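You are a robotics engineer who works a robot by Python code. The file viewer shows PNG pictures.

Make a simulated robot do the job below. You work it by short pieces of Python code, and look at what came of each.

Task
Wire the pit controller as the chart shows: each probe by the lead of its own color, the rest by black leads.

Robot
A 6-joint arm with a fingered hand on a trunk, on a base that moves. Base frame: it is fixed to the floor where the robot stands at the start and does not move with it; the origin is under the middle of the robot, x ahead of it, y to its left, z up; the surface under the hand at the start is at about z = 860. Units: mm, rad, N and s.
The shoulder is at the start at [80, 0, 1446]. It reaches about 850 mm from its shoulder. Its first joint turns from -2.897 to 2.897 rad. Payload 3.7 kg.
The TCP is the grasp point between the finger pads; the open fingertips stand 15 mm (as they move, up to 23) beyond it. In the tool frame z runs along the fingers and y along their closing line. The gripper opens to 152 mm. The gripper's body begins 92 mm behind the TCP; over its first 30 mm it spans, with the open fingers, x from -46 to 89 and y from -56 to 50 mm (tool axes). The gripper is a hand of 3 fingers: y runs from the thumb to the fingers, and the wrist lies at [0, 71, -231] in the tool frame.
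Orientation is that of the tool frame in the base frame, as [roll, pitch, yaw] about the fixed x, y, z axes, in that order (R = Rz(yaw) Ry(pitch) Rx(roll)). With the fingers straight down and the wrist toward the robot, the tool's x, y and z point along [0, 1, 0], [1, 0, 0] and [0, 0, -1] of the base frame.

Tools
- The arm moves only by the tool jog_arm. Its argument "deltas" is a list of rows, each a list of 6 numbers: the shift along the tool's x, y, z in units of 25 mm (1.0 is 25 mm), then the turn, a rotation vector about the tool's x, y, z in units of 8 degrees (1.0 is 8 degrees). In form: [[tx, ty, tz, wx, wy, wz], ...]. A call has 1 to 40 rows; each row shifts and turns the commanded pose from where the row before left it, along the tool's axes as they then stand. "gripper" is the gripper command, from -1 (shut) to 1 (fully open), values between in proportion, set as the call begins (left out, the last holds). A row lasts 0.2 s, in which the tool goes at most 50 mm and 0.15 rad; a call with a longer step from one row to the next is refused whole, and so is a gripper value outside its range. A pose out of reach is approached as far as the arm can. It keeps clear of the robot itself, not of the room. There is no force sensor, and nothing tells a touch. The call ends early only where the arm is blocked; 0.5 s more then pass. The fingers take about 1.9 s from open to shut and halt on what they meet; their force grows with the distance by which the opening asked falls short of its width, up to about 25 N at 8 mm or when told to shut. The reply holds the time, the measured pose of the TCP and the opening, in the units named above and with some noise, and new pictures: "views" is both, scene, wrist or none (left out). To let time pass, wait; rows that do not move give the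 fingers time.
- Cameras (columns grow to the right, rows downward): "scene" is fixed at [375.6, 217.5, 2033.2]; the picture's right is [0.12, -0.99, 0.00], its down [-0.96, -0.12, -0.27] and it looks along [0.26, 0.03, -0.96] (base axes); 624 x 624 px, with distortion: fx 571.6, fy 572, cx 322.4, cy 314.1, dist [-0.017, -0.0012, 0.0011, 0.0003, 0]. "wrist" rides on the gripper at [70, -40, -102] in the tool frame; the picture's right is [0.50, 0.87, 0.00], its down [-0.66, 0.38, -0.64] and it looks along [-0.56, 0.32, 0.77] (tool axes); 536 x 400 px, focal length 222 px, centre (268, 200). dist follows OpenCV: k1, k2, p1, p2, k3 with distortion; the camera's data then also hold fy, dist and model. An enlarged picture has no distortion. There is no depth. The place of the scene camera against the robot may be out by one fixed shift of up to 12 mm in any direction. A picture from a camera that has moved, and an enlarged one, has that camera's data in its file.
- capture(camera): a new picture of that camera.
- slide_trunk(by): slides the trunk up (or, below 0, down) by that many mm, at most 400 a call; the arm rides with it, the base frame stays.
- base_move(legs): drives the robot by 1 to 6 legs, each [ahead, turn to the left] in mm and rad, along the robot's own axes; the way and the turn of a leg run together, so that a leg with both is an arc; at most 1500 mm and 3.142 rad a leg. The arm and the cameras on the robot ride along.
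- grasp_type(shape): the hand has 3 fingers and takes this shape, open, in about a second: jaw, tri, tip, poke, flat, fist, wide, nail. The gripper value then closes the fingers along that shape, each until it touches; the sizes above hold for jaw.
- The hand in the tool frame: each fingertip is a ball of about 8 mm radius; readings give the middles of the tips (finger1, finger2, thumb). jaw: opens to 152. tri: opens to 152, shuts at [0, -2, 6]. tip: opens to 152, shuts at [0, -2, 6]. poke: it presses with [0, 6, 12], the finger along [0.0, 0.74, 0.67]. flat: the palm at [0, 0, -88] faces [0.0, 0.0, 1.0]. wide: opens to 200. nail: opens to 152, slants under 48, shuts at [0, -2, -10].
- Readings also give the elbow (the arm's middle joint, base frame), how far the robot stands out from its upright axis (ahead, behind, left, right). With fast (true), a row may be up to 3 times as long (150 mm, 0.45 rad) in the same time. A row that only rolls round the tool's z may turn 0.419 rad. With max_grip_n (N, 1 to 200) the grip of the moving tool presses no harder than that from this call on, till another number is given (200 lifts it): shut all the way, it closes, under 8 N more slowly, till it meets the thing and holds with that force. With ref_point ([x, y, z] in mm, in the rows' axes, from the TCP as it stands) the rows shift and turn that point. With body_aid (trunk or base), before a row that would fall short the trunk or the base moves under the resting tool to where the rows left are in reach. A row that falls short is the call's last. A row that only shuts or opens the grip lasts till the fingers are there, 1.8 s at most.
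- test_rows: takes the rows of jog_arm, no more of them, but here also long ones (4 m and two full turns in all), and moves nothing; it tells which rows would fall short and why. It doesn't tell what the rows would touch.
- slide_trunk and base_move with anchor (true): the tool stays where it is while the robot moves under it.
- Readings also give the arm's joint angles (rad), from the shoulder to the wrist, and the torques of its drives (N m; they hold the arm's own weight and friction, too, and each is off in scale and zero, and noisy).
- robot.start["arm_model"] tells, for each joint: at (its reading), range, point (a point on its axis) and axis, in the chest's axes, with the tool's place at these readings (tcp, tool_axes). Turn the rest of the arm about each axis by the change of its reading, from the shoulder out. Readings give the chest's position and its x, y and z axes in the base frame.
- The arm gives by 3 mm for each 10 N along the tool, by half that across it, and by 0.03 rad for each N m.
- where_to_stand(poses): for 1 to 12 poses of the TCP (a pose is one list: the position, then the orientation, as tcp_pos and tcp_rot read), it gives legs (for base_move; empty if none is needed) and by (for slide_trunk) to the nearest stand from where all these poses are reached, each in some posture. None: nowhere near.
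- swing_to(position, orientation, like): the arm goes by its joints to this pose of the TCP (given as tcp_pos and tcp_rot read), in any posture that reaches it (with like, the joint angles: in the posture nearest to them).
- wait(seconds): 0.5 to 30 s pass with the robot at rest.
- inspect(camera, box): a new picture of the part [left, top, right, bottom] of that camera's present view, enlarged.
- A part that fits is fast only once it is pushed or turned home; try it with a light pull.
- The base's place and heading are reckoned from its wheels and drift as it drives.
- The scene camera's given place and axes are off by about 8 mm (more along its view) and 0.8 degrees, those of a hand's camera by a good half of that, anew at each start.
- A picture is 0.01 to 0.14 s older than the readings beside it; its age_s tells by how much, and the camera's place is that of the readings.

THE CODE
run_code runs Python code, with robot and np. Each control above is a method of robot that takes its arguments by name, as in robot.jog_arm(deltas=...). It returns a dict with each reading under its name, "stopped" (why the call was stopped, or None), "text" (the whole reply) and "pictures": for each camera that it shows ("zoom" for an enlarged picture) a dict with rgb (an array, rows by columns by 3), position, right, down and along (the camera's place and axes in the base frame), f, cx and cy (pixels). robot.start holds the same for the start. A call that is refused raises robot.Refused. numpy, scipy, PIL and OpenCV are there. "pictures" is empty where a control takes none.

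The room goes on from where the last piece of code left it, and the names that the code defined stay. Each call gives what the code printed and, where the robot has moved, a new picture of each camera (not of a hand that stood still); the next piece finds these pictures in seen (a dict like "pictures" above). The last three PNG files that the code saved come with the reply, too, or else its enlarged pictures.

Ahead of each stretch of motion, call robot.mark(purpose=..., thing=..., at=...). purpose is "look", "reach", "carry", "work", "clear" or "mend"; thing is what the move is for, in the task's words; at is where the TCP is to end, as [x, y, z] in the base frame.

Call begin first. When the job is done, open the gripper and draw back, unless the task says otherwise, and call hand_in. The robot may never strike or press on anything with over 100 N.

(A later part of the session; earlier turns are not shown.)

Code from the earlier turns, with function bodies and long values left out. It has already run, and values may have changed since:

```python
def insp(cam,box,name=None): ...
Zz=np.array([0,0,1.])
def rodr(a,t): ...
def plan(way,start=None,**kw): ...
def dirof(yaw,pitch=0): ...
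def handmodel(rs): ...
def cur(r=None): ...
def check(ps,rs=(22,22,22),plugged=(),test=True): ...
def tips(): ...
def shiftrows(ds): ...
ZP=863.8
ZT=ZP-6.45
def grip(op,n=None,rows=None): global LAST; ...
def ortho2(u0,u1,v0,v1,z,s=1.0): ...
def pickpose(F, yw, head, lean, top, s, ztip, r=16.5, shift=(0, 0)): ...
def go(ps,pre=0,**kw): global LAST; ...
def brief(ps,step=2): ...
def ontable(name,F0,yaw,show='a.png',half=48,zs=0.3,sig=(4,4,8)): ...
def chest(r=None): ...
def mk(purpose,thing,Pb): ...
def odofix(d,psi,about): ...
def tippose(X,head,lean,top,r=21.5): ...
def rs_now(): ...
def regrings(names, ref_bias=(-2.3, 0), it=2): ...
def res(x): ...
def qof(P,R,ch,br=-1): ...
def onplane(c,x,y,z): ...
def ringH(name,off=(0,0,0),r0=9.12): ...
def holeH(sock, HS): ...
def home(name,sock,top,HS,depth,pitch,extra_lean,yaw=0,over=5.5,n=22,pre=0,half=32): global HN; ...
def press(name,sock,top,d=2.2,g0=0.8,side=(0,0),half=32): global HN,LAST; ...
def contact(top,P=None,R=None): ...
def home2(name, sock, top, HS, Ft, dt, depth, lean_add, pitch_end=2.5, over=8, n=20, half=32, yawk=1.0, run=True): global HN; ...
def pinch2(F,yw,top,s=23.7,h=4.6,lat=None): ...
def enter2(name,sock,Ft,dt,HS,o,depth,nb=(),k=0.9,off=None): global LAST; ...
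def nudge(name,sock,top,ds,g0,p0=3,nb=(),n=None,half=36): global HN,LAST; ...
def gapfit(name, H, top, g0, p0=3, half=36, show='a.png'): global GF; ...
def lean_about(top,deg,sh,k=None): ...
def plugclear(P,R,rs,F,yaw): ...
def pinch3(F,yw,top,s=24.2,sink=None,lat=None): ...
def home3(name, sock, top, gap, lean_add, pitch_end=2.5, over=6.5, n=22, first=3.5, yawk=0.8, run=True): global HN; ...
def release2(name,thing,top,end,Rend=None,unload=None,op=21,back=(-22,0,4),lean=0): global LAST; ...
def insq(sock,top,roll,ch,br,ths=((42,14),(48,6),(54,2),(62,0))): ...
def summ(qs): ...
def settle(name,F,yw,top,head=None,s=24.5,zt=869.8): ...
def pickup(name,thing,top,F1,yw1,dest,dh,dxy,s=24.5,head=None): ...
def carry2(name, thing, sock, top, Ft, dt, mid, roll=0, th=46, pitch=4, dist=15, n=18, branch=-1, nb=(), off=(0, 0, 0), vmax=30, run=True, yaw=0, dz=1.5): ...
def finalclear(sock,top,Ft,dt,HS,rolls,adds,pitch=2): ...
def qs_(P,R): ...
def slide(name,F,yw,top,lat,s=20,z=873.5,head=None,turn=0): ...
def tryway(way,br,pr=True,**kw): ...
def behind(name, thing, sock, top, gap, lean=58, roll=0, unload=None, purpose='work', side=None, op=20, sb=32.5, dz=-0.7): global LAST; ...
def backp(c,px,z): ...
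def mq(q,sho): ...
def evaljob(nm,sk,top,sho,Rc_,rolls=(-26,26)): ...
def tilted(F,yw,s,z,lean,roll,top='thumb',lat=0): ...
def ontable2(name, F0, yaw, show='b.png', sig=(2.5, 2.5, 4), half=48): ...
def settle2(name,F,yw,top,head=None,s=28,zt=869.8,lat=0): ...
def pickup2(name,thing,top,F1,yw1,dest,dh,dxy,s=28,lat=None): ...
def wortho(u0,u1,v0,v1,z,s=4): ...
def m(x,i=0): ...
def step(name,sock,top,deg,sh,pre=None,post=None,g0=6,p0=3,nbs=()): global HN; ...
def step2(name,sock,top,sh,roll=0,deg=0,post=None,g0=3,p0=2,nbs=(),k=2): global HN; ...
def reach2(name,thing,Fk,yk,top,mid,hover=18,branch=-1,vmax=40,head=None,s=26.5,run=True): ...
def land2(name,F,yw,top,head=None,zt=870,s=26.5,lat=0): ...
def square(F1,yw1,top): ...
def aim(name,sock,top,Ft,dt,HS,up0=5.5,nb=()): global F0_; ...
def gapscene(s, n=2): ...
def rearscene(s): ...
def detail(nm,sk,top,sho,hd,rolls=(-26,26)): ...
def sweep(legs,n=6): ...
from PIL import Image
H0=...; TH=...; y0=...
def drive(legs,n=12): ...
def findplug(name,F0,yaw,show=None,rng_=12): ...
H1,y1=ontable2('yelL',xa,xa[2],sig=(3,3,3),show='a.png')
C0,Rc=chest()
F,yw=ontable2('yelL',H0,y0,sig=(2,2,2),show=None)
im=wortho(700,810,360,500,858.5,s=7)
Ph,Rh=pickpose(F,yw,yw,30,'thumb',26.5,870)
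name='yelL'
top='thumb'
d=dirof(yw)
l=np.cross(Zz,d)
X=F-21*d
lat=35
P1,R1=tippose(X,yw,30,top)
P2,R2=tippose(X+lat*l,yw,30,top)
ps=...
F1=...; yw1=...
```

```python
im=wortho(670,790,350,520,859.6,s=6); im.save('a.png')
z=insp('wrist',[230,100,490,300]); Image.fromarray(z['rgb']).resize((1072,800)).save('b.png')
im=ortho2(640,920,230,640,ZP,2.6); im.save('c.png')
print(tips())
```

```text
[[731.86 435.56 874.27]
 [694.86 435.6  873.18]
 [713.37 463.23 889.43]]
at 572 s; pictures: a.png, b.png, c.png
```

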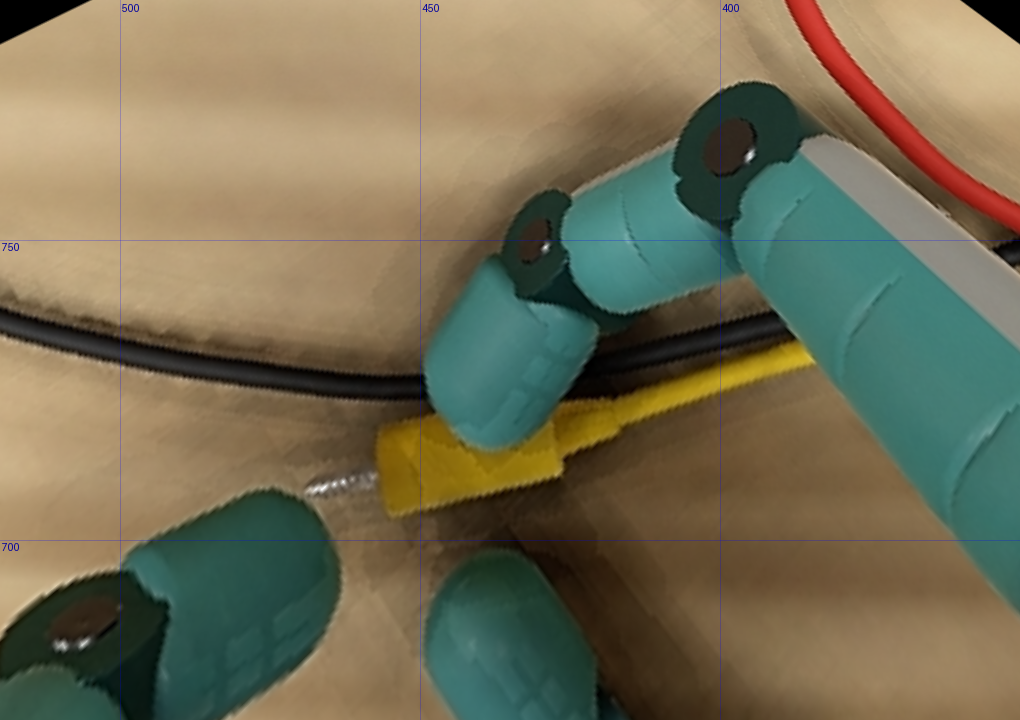

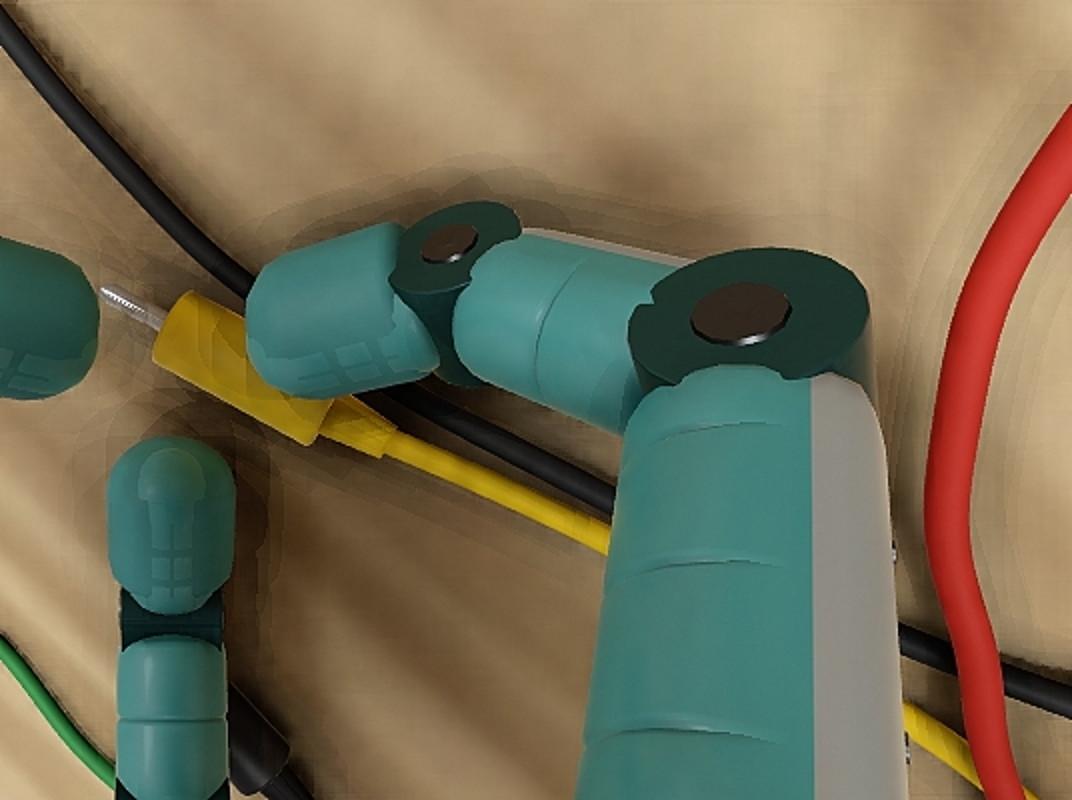

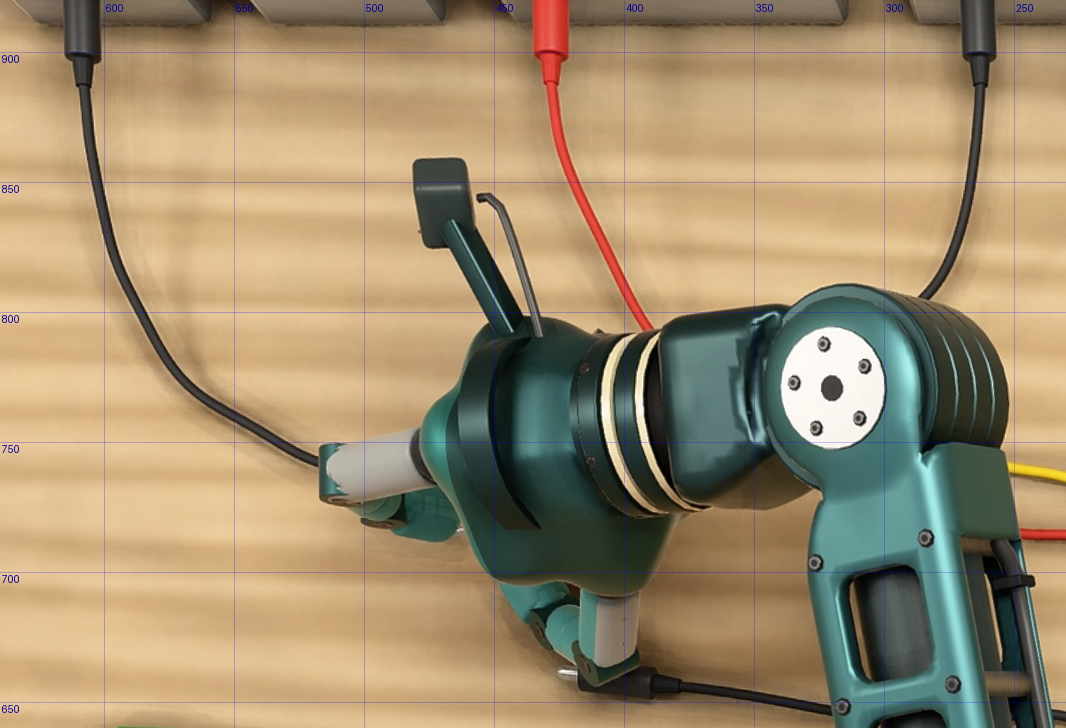

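```python
P,R=cur(); T=tips(); oL=P-T[1]
pts=[(697,460,875.5),(702,478,873.5),(717,487,871.2),(745,480,871.2),(775,466,871.2)]
psA=plan([(np.array(p)+oL,R) for p in pts],vmax=14,wmax=0.08,v0=5,v1=3,acc=5); brief(psA,1)
Ph,Rh=pickpose(F1,yw1,yw1,30,top,26.5,870); Pe=psA[-1][0]
psB=plan([(Pe+[-8,0,12],R),(0.5*(Pe+Ph)+[0,0,20],rodr(Zz,np.radians(6))@R),(Ph+[2,0,17],Rh)],start=psA[-1],vmax=18,wmax=0.08,v0=5,v1=5,acc=6); brief(psB,1)
ps=psA+psB[1:]
if check(ps,(21.5,)*3):
    mk('mend','black ALARM cord beside the yellow plug',Pe); go(ps)
    F,yw=ontable2(name,F1,yw1)
    wortho(670,810,350,520,860,s=6).save('a.png')
```

```text
[(713, 451, 870, 30), (713, 457, 871, 30), (714, 469, 872, 30), (716, 482, 872, 30), (720, 494, 870, 30), (731, 501, 869, 30), (744, 501, 868, 30), (756, 497, 868, 30), (769, 493, 868, 30), (780, 488, 868, 30), (789, 484, 868, 30), (793, 481, 868, 30)]
[(793, 481, 868, 30), (790, 481, 875, 30), (780, 479, 883, 30), (766, 469, 887, 30), (752, 459, 888, 30), (738, 450, 887, 30), (726, 444, 886, 30), (719, 441, 884, 30)]
rows 18 clear {'table': (2.7, 'f23'), 'box': (45.2, 'cam'), 'probe': (72.9, 'cam'), 'chart': (152.7, 'wrist'), 'plugs': (15.8, 'f17')} margin [1.89 1.25 0.95 1.63 0.29 1.21] max dq 0.08 nan 0 elbow min z 1033 qend [ 0.97  0.24  1.47  1.24 -1.72  1.67]
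every row is in reach
t 575.8 P [719.85 440.34 885.87] open 25.5 r [22.1, 21.4, 20.4] tz [-11.0, -10.1, -10.4] F [-1.4  1.1  0.7] stopped None
  err [ 0.44 -0.33  1.85] mrad [ 2.5  -0.53  1.67] q [ 0.98  0.24  1.48  1.24 -1.72  1.67]
yelL edge [711.66 455.02 105.39 863.77] [14, 0] [18]
tips [[-32.1, -22.6, 889.8], [-30.9, 14.4, 888.8], [-3.9, -4.9, 905.1]]
at 576 s; pictures: scene, wrist, b.png, a.png
```

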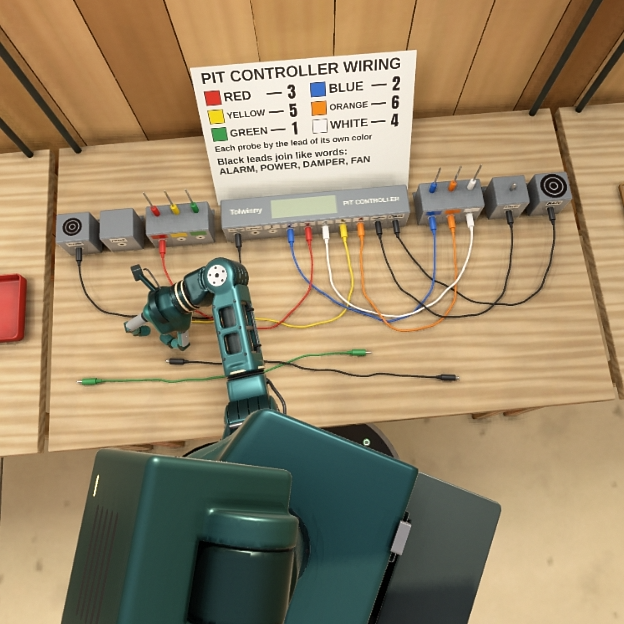

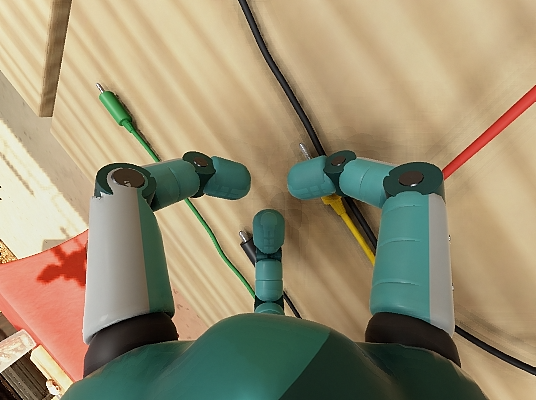

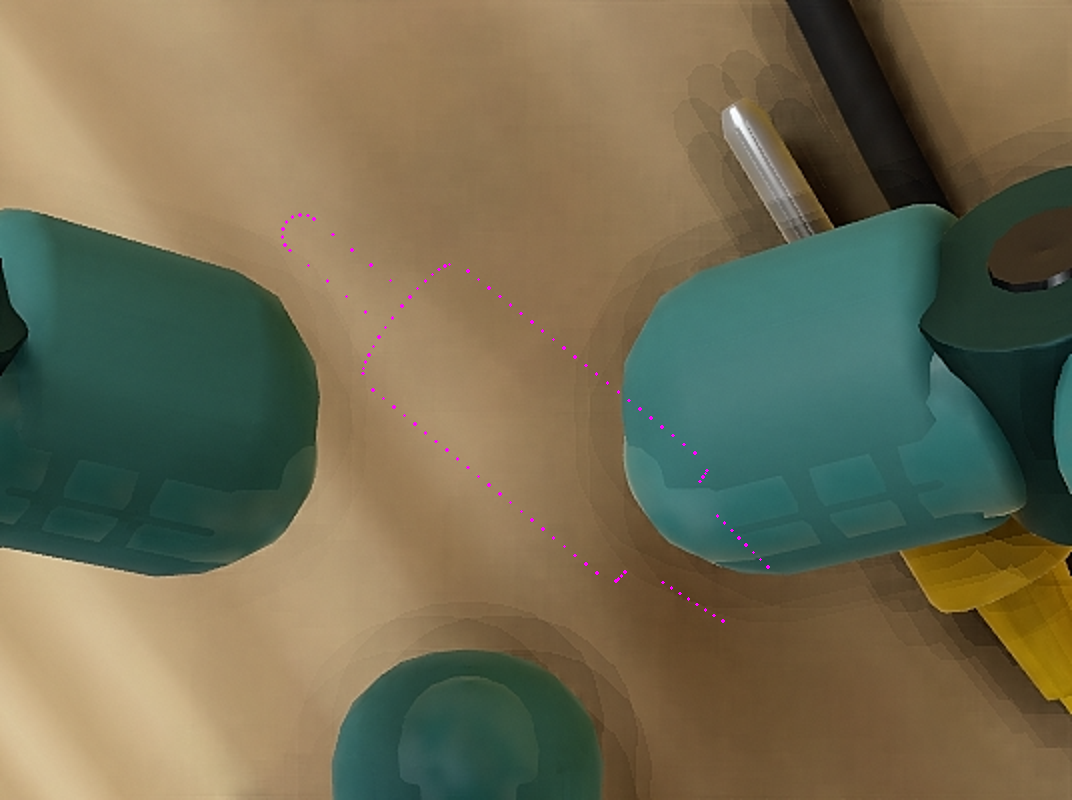

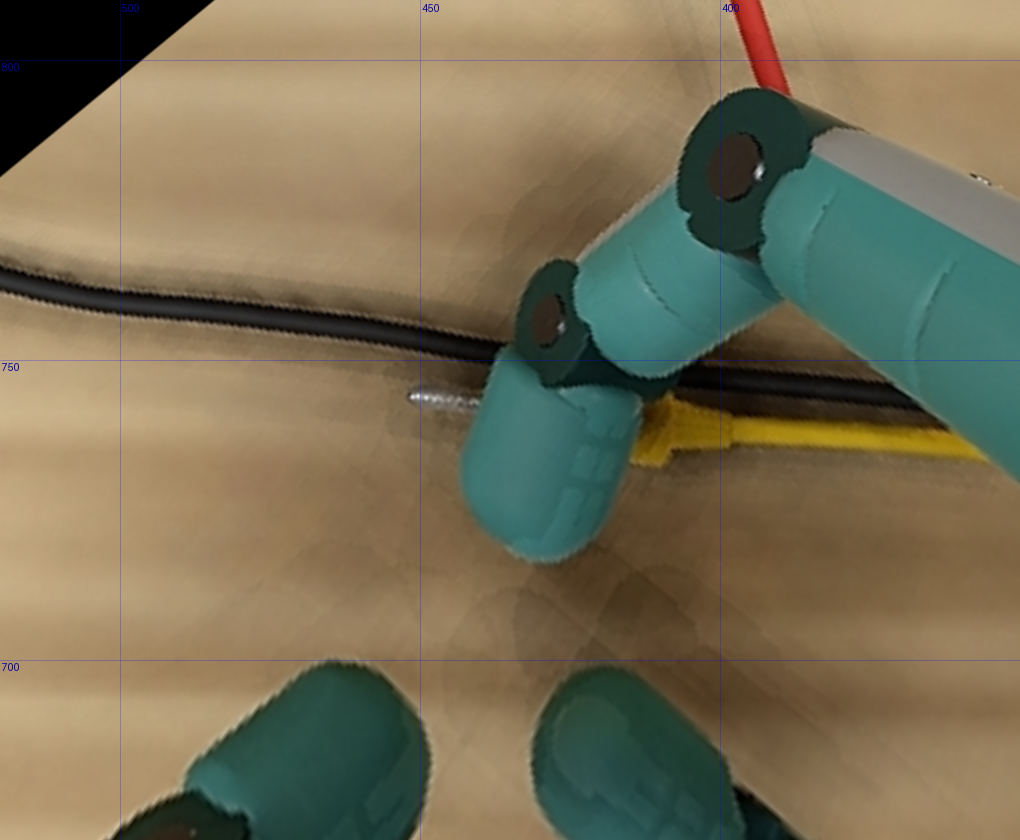

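```python
im=ortho2(600,920,0,640,ZP,1.9); im.save('a.png')
z=insp('wrist',[250,110,410,230]); Image.fromarray(z['rgb']).resize((1072,800)).save('c.png')
F,yw=ontable2(name,np.array([743.5,436,ZP]),85,sig=(3,3,4))
```

```text
yelL edge [744.11 437.63  83.59 863.97] [40, 0] [40]
tips [[-7.7, 1.3, 889.8], [-20.4, 36.1, 888.8], [11.8, 28.2, 905.1]]
at 576 s; pictures: a.png, c.png, b.png
```

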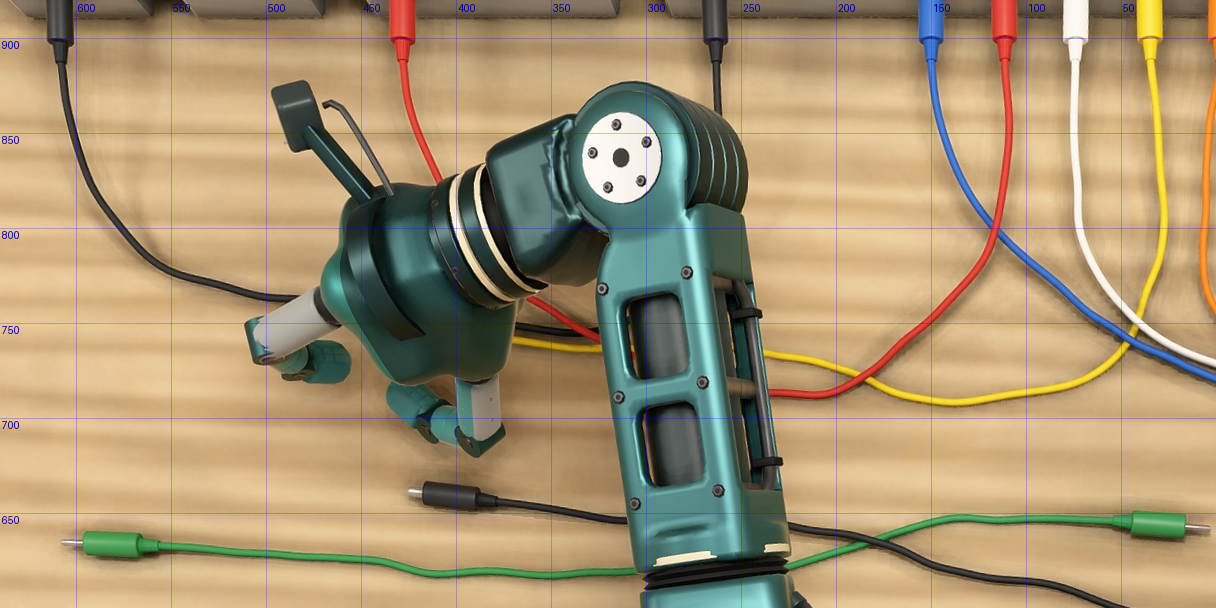

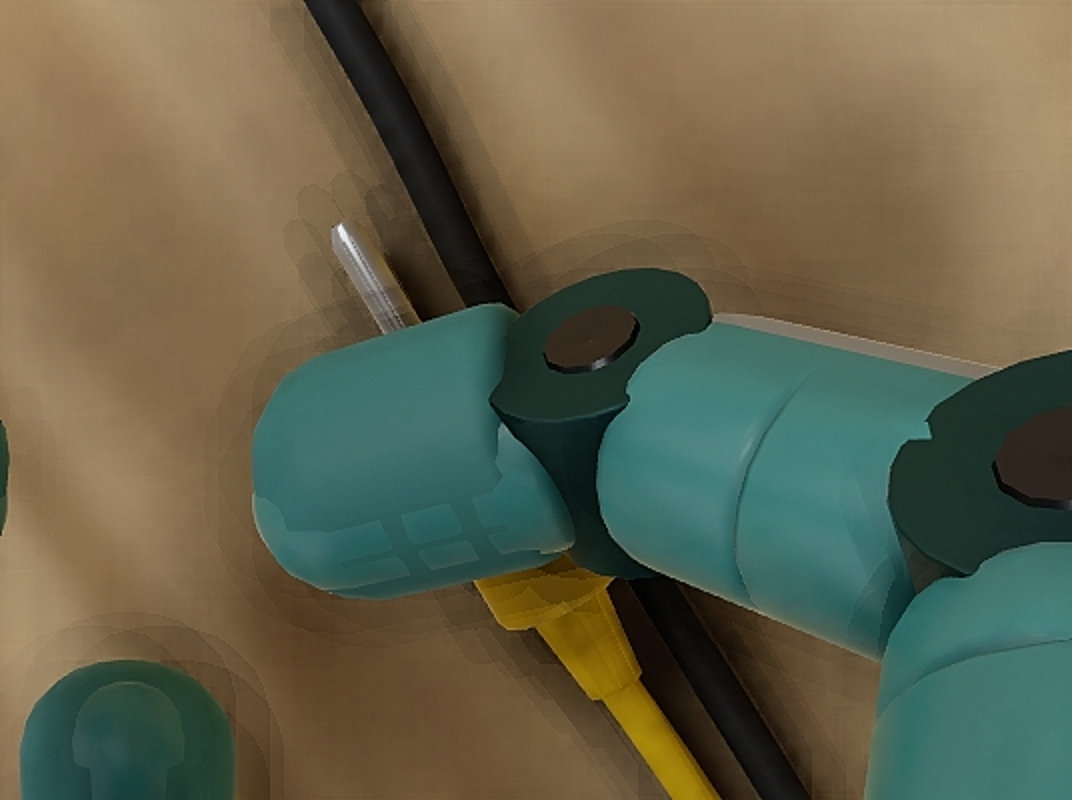

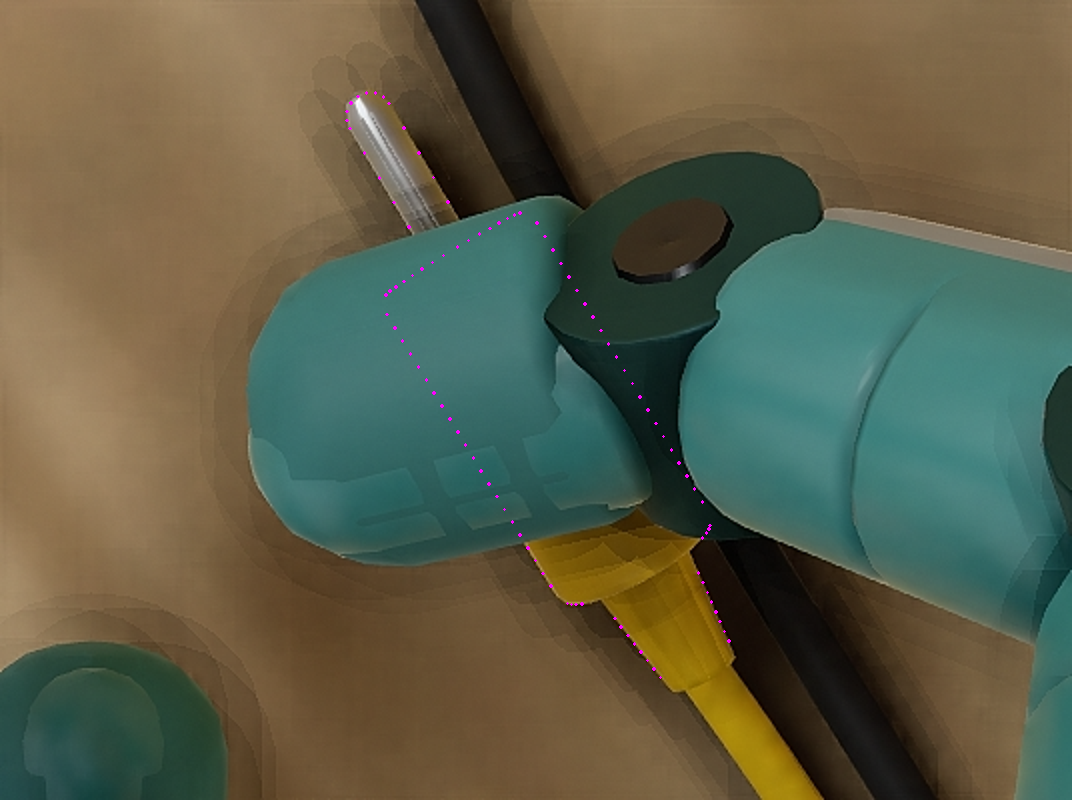

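```python
d=dirof(yw); l=np.cross(Zz,d); X=F-19*d; X[2]=875.6
P1,R1=tippose(X,90,30,top); P2,R2=tippose(X+24*l,93,30,top)
ps=plan([(P1+[-4,0,11],R1),(P1+[0,0,3],R1),(P1+4*l,R1),(P2,R2)],vmax=8,wmax=0.08,v0=4,v1=3,acc=4); brief(ps,1)
if check(ps,(21.5,)*3):
    mk('mend',TH,P2); go(ps)
    F1,yw1=ontable(name,F+16*l,yw+5,sig=(6,4,10),show='b.png')
    F1,yw1=ontable2(name,F1,yw1)
    wortho(670,790,350,500,860,s=7).save('a.png')
```

```text
[(720, 440, 886, 30), (721, 439, 886, 30), (724, 436, 886, 30), (730, 434, 885, 30), (737, 433, 884, 30), (742, 433, 877, 30), (738, 433, 872, 30), (730, 434, 872, 30), (722, 435, 872, 30), (717, 436, 872, 30)]
rows 9 clear {'table': (6.9, 'f13'), 'box': (89.7, 'cam'), 'probe': (113.0, 'cam'), 'chart': (183.5, 'wrist'), 'plugs': (71.6, 'f17')} margin [1.86 1.29 0.98 1.62 0.29 1.24] max dq 0.06 nan 0 elbow min z 1036 qend [ 0.99  0.13  1.57  1.22 -1.55  1.72]
every row is in reach
t 578.0 P [717.49 436.63 871.12] open 25.5 r [22.1, 21.4, 20.4] tz [-11.0, -10.1, -10.4] F [ 0.  -0.   2.6] stopped None
  err [ 0.05  1.01 -1.44] mrad [2.5  0.11 0.41] q [ 0.99  0.13  1.57  1.22 -1.55  1.72]
yelL sil [720.55 439.5   95.81 863.36] [200] [136] edge [720.58 439.29  96.27 863.85] 49 45
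yelL edge [720.74 439.28  96.46 864.15] [77, 0] [80]
tips [[-18.6, -14.5, 874.9], [-16.3, 22.4, 874.0], [10.1, 2.2, 890.3]]
at 578 s; pictures: scene, wrist, b.png, a.png
```

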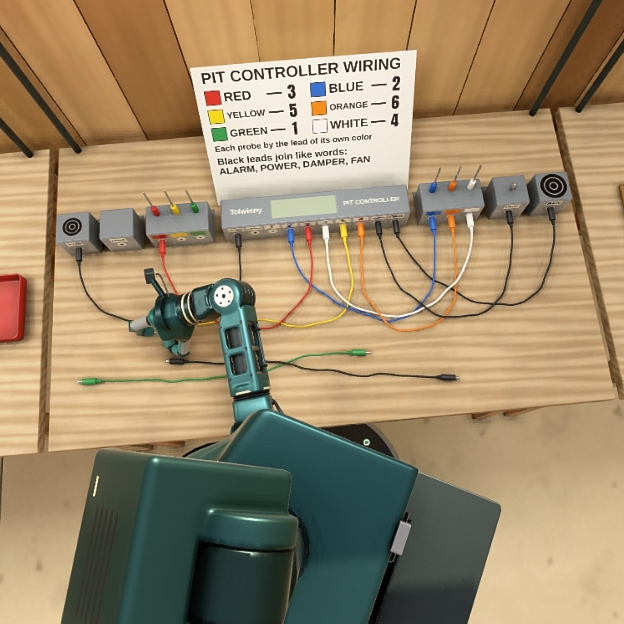

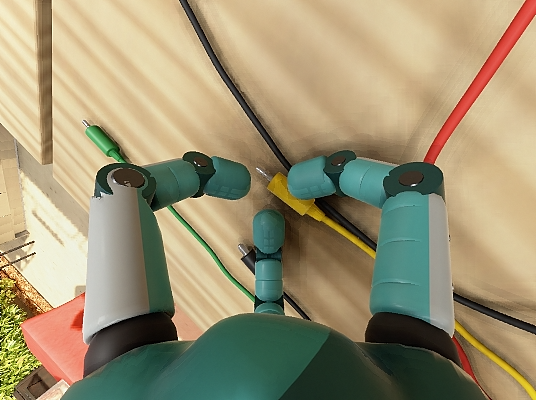

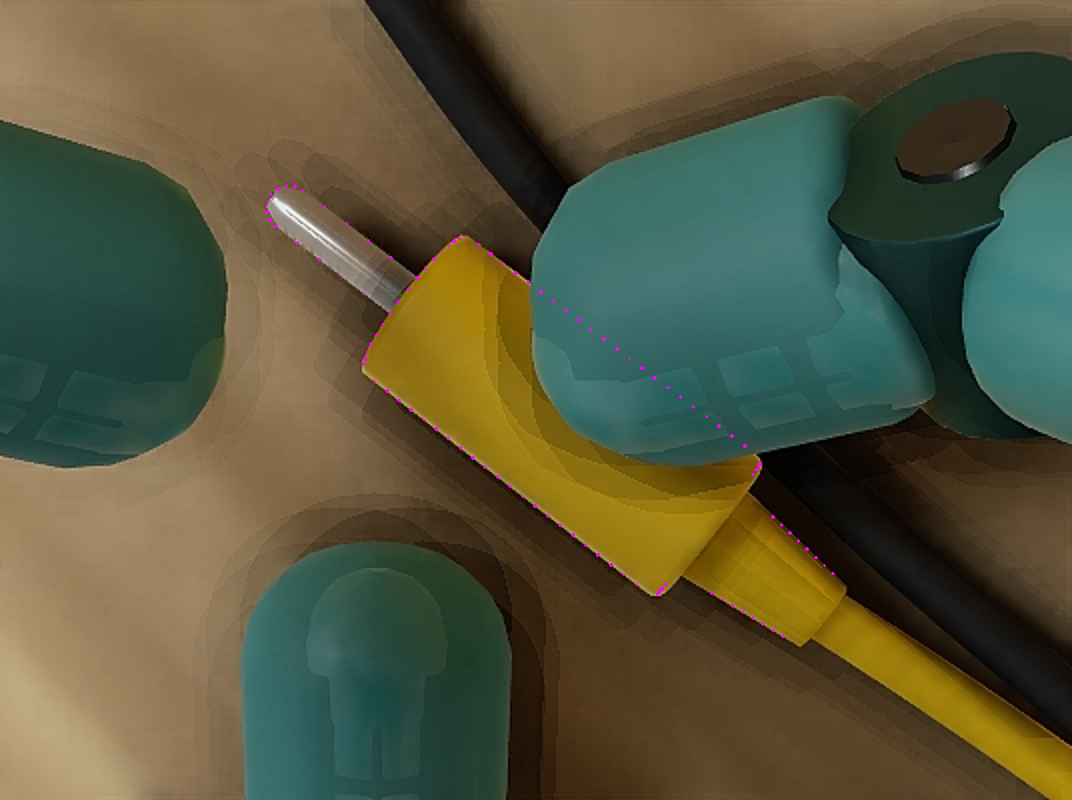

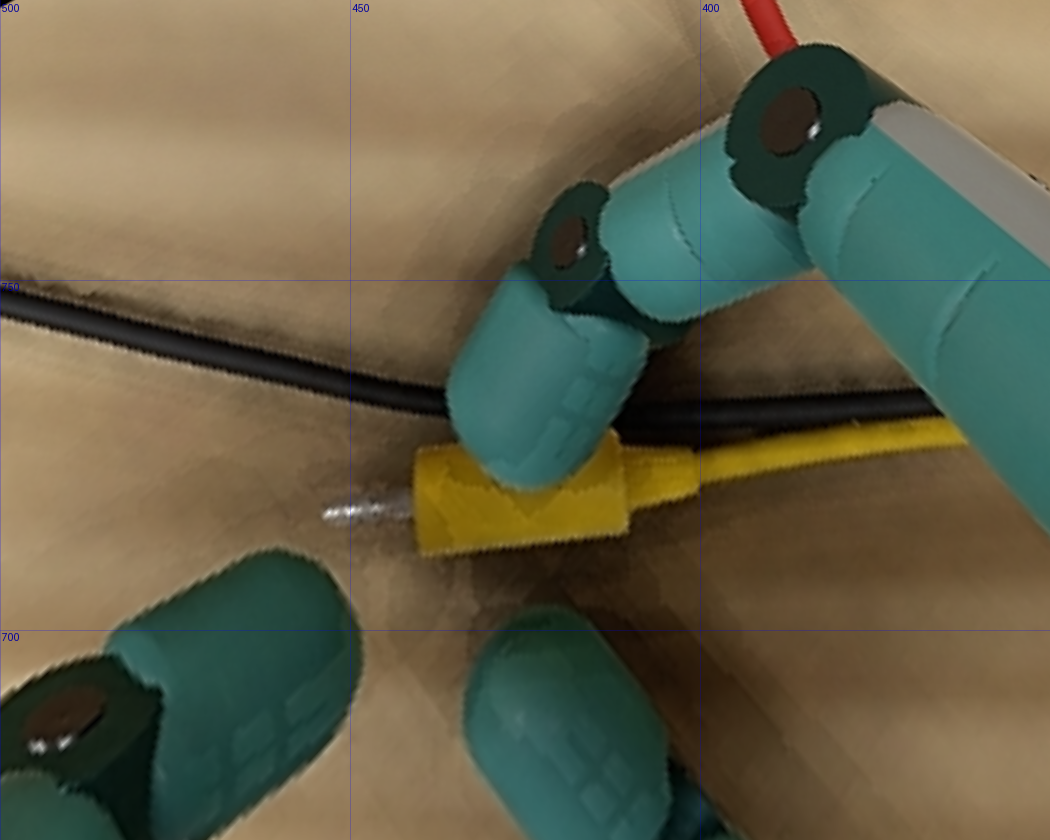

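```python
P,R=cur(); S,L=handmodel(rs_now()); X=P+S[:,:3]@R.T
for x,s,l_ in zip(X,S,L):
    if l_.startswith('f1') and x[2]<900: print(l_,np.round(x,1),s[3],round(x[2]-s[3]-ZT,1))
print('ZT',ZT)
l=np.cross(Zz,dirof(yw1)); P2=P+12*l+[0,0,3.2]
ps=plan([(P+[1,0,3.2],R),(P2,R)],vmax=5,wmax=0.08,v0=3,v1=3,acc=4); brief(ps,1)
go(ps)
F1,yw1=ontable(name,F1+7*l,yw1+3,sig=(5,4,8),show='b.png')
F1,yw1=ontable2(name,F1,yw1)
wortho(670,790,350,500,860,s=7).save('a.png')
```

```text
f10 [737.3 423.2 874. ] 10.0 6.6
f11 [743.5 419.6 873.7] 10.166666666666668 6.2
f12 [749.8 416.1 873.4] 10.333333333333334 5.7
f13 [756.1 412.5 873.1] 10.5 5.3
f14 [760.6 406.9 878.4] 10.875 10.1
f15 [765.1 401.3 883.6] 11.25 15.0
f16 [769.6 395.6 888.9] 11.625 19.9
f17 [774.1 390.  894.1] 12.0 24.8
ZT 857.3499999999999
[(717, 437, 871, 30), (718, 437, 874, 30), (714, 436, 874, 30), (709, 436, 874, 30), (706, 435, 874, 30)]
t 579.3 P [706.46 435.32 874.07] open 25.5 r [22.1, 21.4, 20.4] tz [-11.0, -10.1, -10.4] F [ 0.2 -0.1  2.6] stopped None
  err [ 0.94  0.04 -0.18] mrad [-1.58 -0.8   1.37] q [ 0.99  0.1   1.63  1.22 -1.56  1.74]
yelL sil [710.2  437.36 102.94 863.66] [195] [143] edge [710.08 437.23 103.35 863.85] 44 44
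yelL edge [710.07 437.22 103.35 863.87] [76, 0] [78]
tips [[-19.4, -12.0, 878.0], [-12.7, 24.3, 877.0], [11.1, 1.2, 893.3]]
at 579 s; pictures: scene, wrist, b.png, a.png
```

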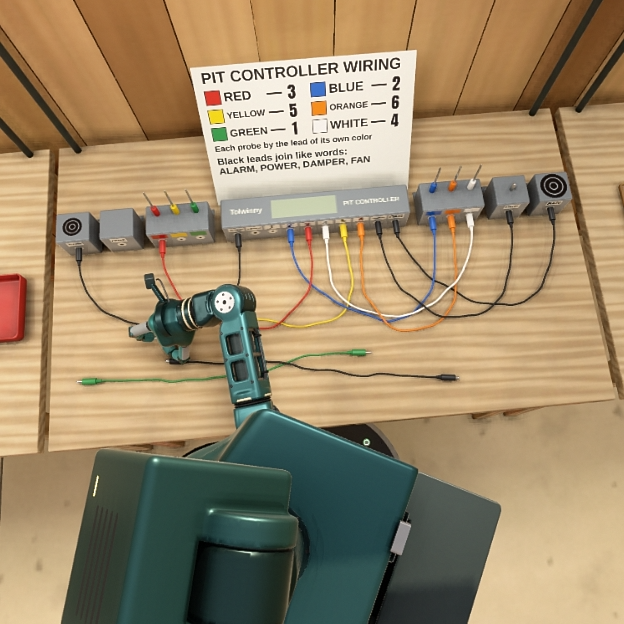

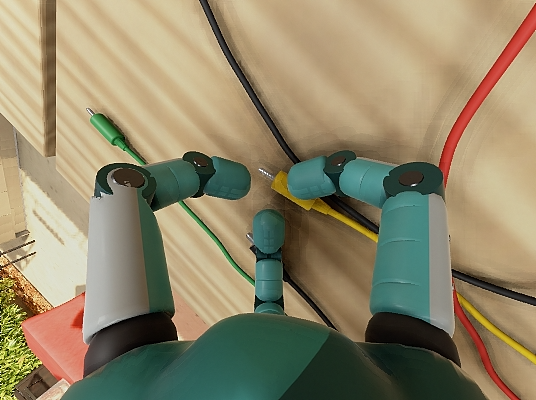

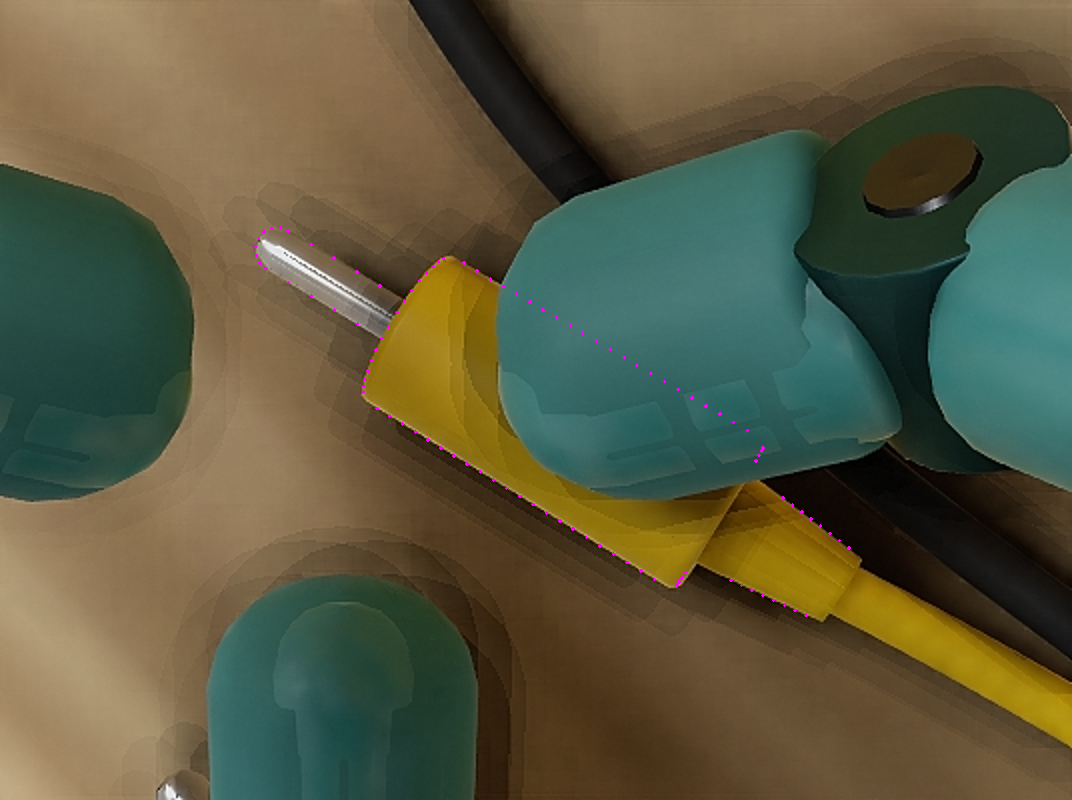

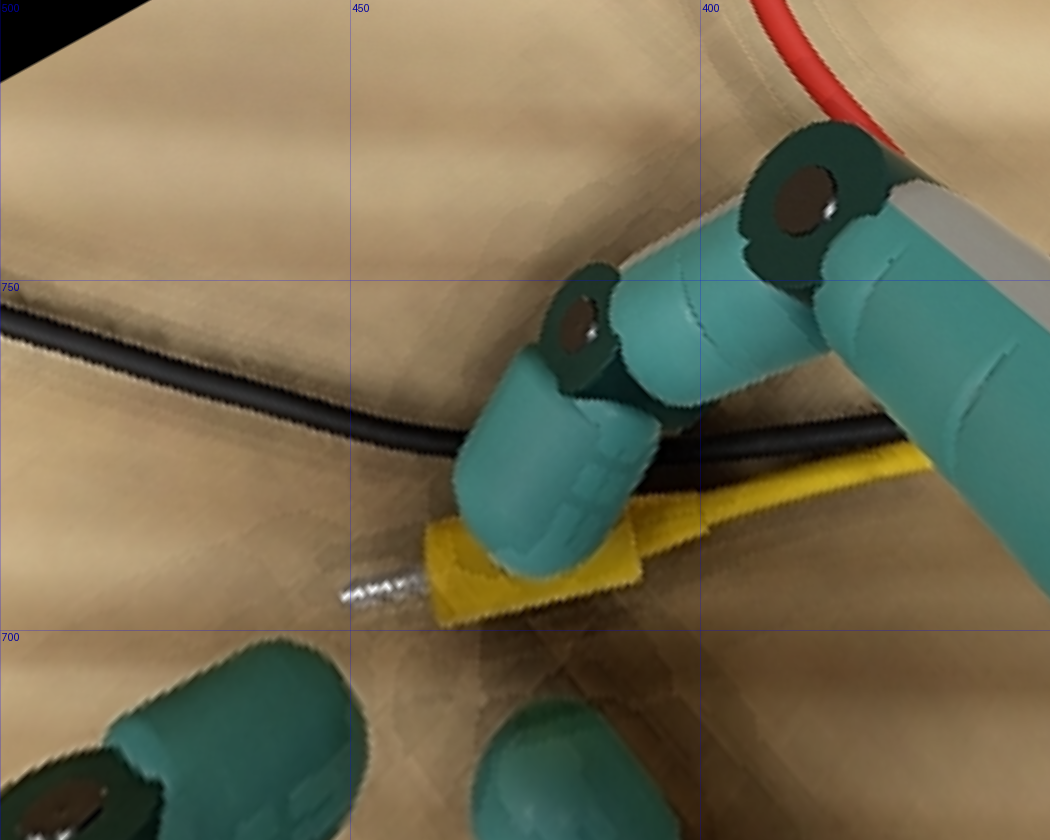

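```python
Ph,Rh=pickpose(F1,yw1,yw1,30,top,21,877.6)
ps=plan([(Ph,Rh)],vmax=5,wmax=0.08,v0=3,v1=3,acc=4); brief(ps,1)
if check(ps,(21.5,)*3):
    mk('reach',TH,Ph); go(ps)
    T=tips(); pc=T[:2].mean(0); d=dirof(yw1); l=np.cross(Zz,d); print(T)
    sh=((F1-pc)@l)*l; sink=pc[2]+2-876.8
    grip(0,4,shiftrows([sh*0.8+[0,0,-sink*0.7],sh*0.2+[0,0,-sink*0.3],[0,0,0],[0,0,0]]))
    F1,yw1=ontable2(name,F1,yw1)
    wortho(670,790,350,500,860,s=7).save('a.png')
```

```text
[(706, 435, 874, 30), (708, 433, 874, 30), (710, 431, 874, 30), (712, 429, 875, 30)]
rows 3 clear {'table': (8.4, 'f23'), 'box': (112.5, 'cam'), 'probe': (140.8, 'cam'), 'chart': (192.5, 'wrist'), 'plugs': (87.1, 'f17')} margin [1.86 1.25 0.95 1.63 0.28 1.27] max dq 0.06 nan 0 elbow min z 1033 qend [ 1.    0.21  1.48  1.23 -1.73  1.64]
every row is in reach
t 580.7 P [709.97 429.12 874.12] open 25.5 r [22.1, 21.4, 20.4] tz [-11.0, -10.1, -10.4] F [ 0.3 -0.2  2.7] stopped None
  err [-2.16  0.61 -0.49] mrad [ 3.69  7.16 -5.54] q [ 1.    0.2   1.48  1.24 -1.73  1.65]
[[731.94 418.58 877.85]
 [695.86 410.34 877.1 ]
 [707.88 441.33 893.39]]
t 582.0 P [712.81 428.44 874.43] open 0.0 r [12.0, 11.6, 6.6] tz [-8.6, -8.9, -10.0] F [ 2.1 -2.1  5.5] stopped None
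yelL edge [710.6  437.52 104.14 864.07] [45, 0] [48]
tips [[-18.7, -10.5, 879.2], [-18.1, 9.9, 879.7], [-8.3, -0.9, 886.9]]
at 582 s; pictures: scene, wrist, b.png, a.png
```

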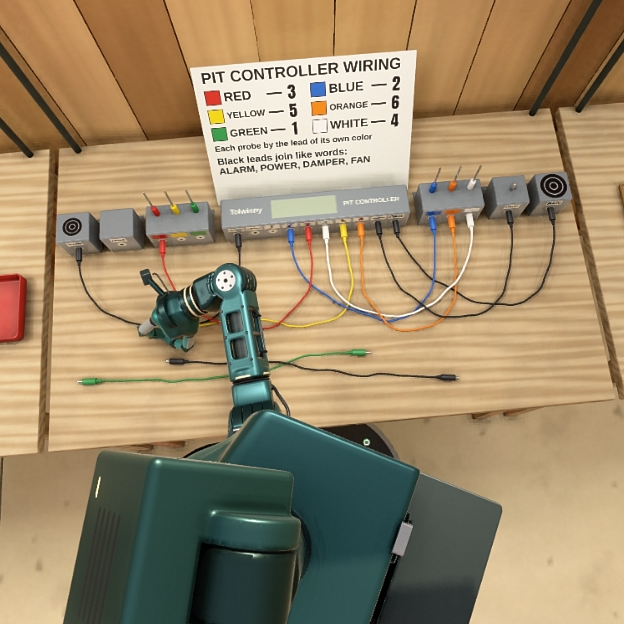

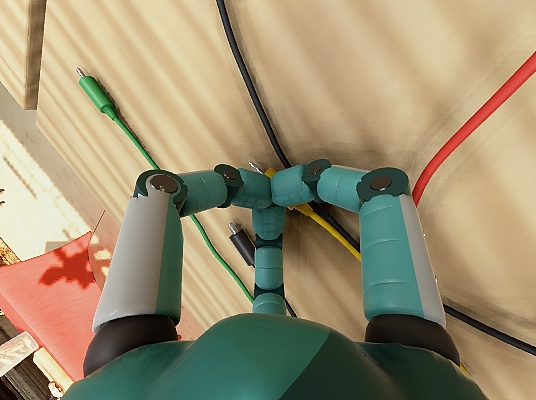

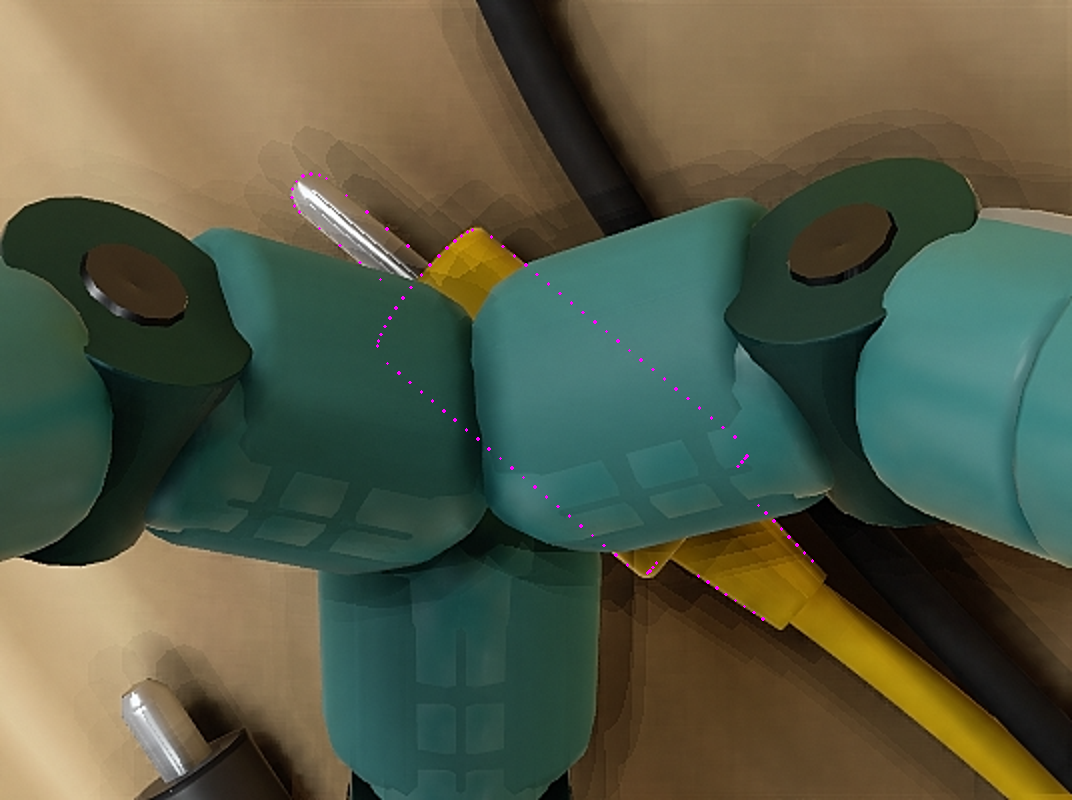

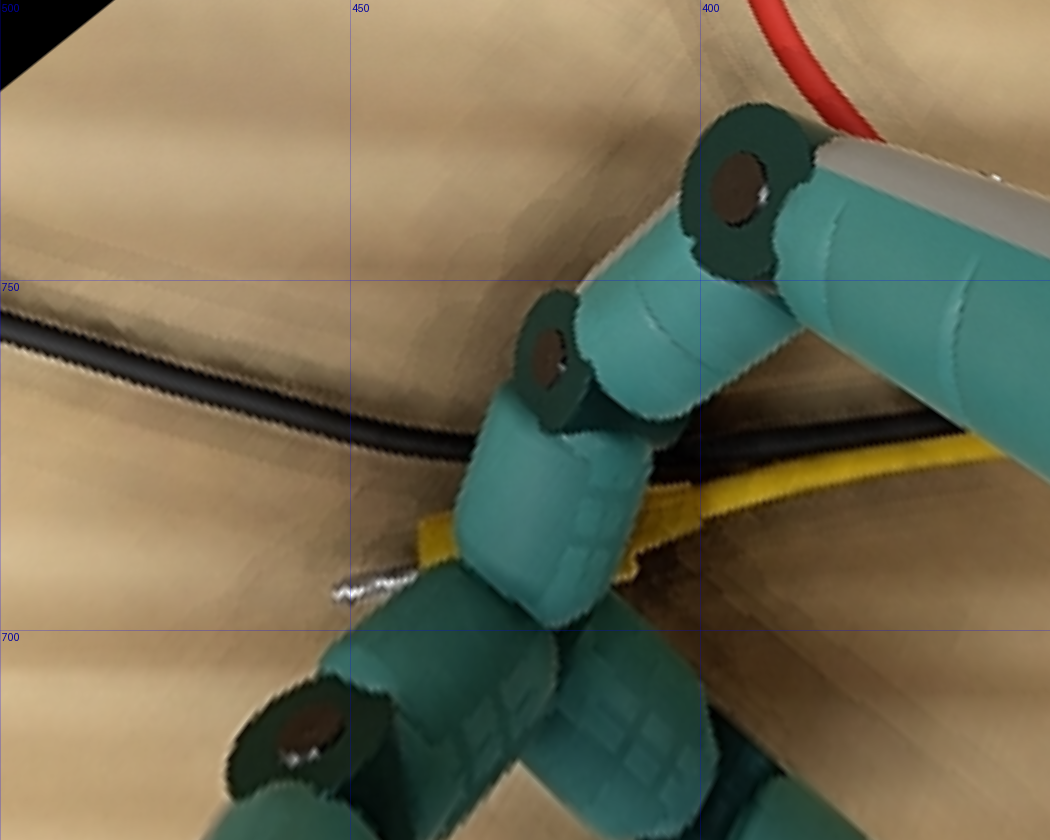

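```python
P,R=cur(); d=dirof(yw1); l=np.cross(Zz,d); P2=P+58*d+10*l+[0,0,-1.6]
ps=plan([(P+8*d+[0,0,-1.6],R),(P2,R)],vmax=9,wmax=0.08,v0=3,v1=3,acc=3); brief(ps,1)
if check(ps,rs_now()):
    mk('mend',TH,P2); go(ps)
    F2,yw2=ontable2(name,F1+56*d+10*l,yw1,sig=(4,4,4))
    wortho(640,780,370,540,860,s=6).save('a.png')
```

```text
[(713, 429, 875, 30), (712, 433, 874, 30), (710, 440, 873, 30), (707, 449, 873, 30), (704, 457, 873, 30), (700, 465, 873, 30), (696, 473, 873, 30), (692, 479, 873, 30), (689, 483, 873, 30)]
rows 8 clear {'table': (9.9, 'f13'), 'box': (111.2, 'cam'), 'probe': (139.2, 'cam'), 'chart': (191.9, 'wrist'), 'plugs': (90.4, 'f17')} margin [1.86 1.33 1.04 1.62 0.28 1.3 ] max dq 0.02 nan 0 elbow min z 1038 qend [ 0.85  0.17  1.52  1.23 -1.58  1.7 ]
every row is in reach
t 584.4 P [685.89 482.43 869.46] open 0.0 r [9.5, 9.4, 6.3] tz [-10.2, -9.1, -8.6] F [-1.1  0.9  1.1] stopped None
  err [-3.38 -0.34 -3.83] mrad [-3.23 -1.74  1.51] q [ 0.85  0.17  1.52  1.22 -1.58  1.7 ]
yelL edge [687.04 488.89 110.38 863.68] [28, 0] [35]
tips [[-15.7, -3.8, 876.0], [-13.0, 12.6, 875.1], [-4.5, 3.6, 880.1]]
at 584 s; pictures: scene, wrist, b.png, a.png
```

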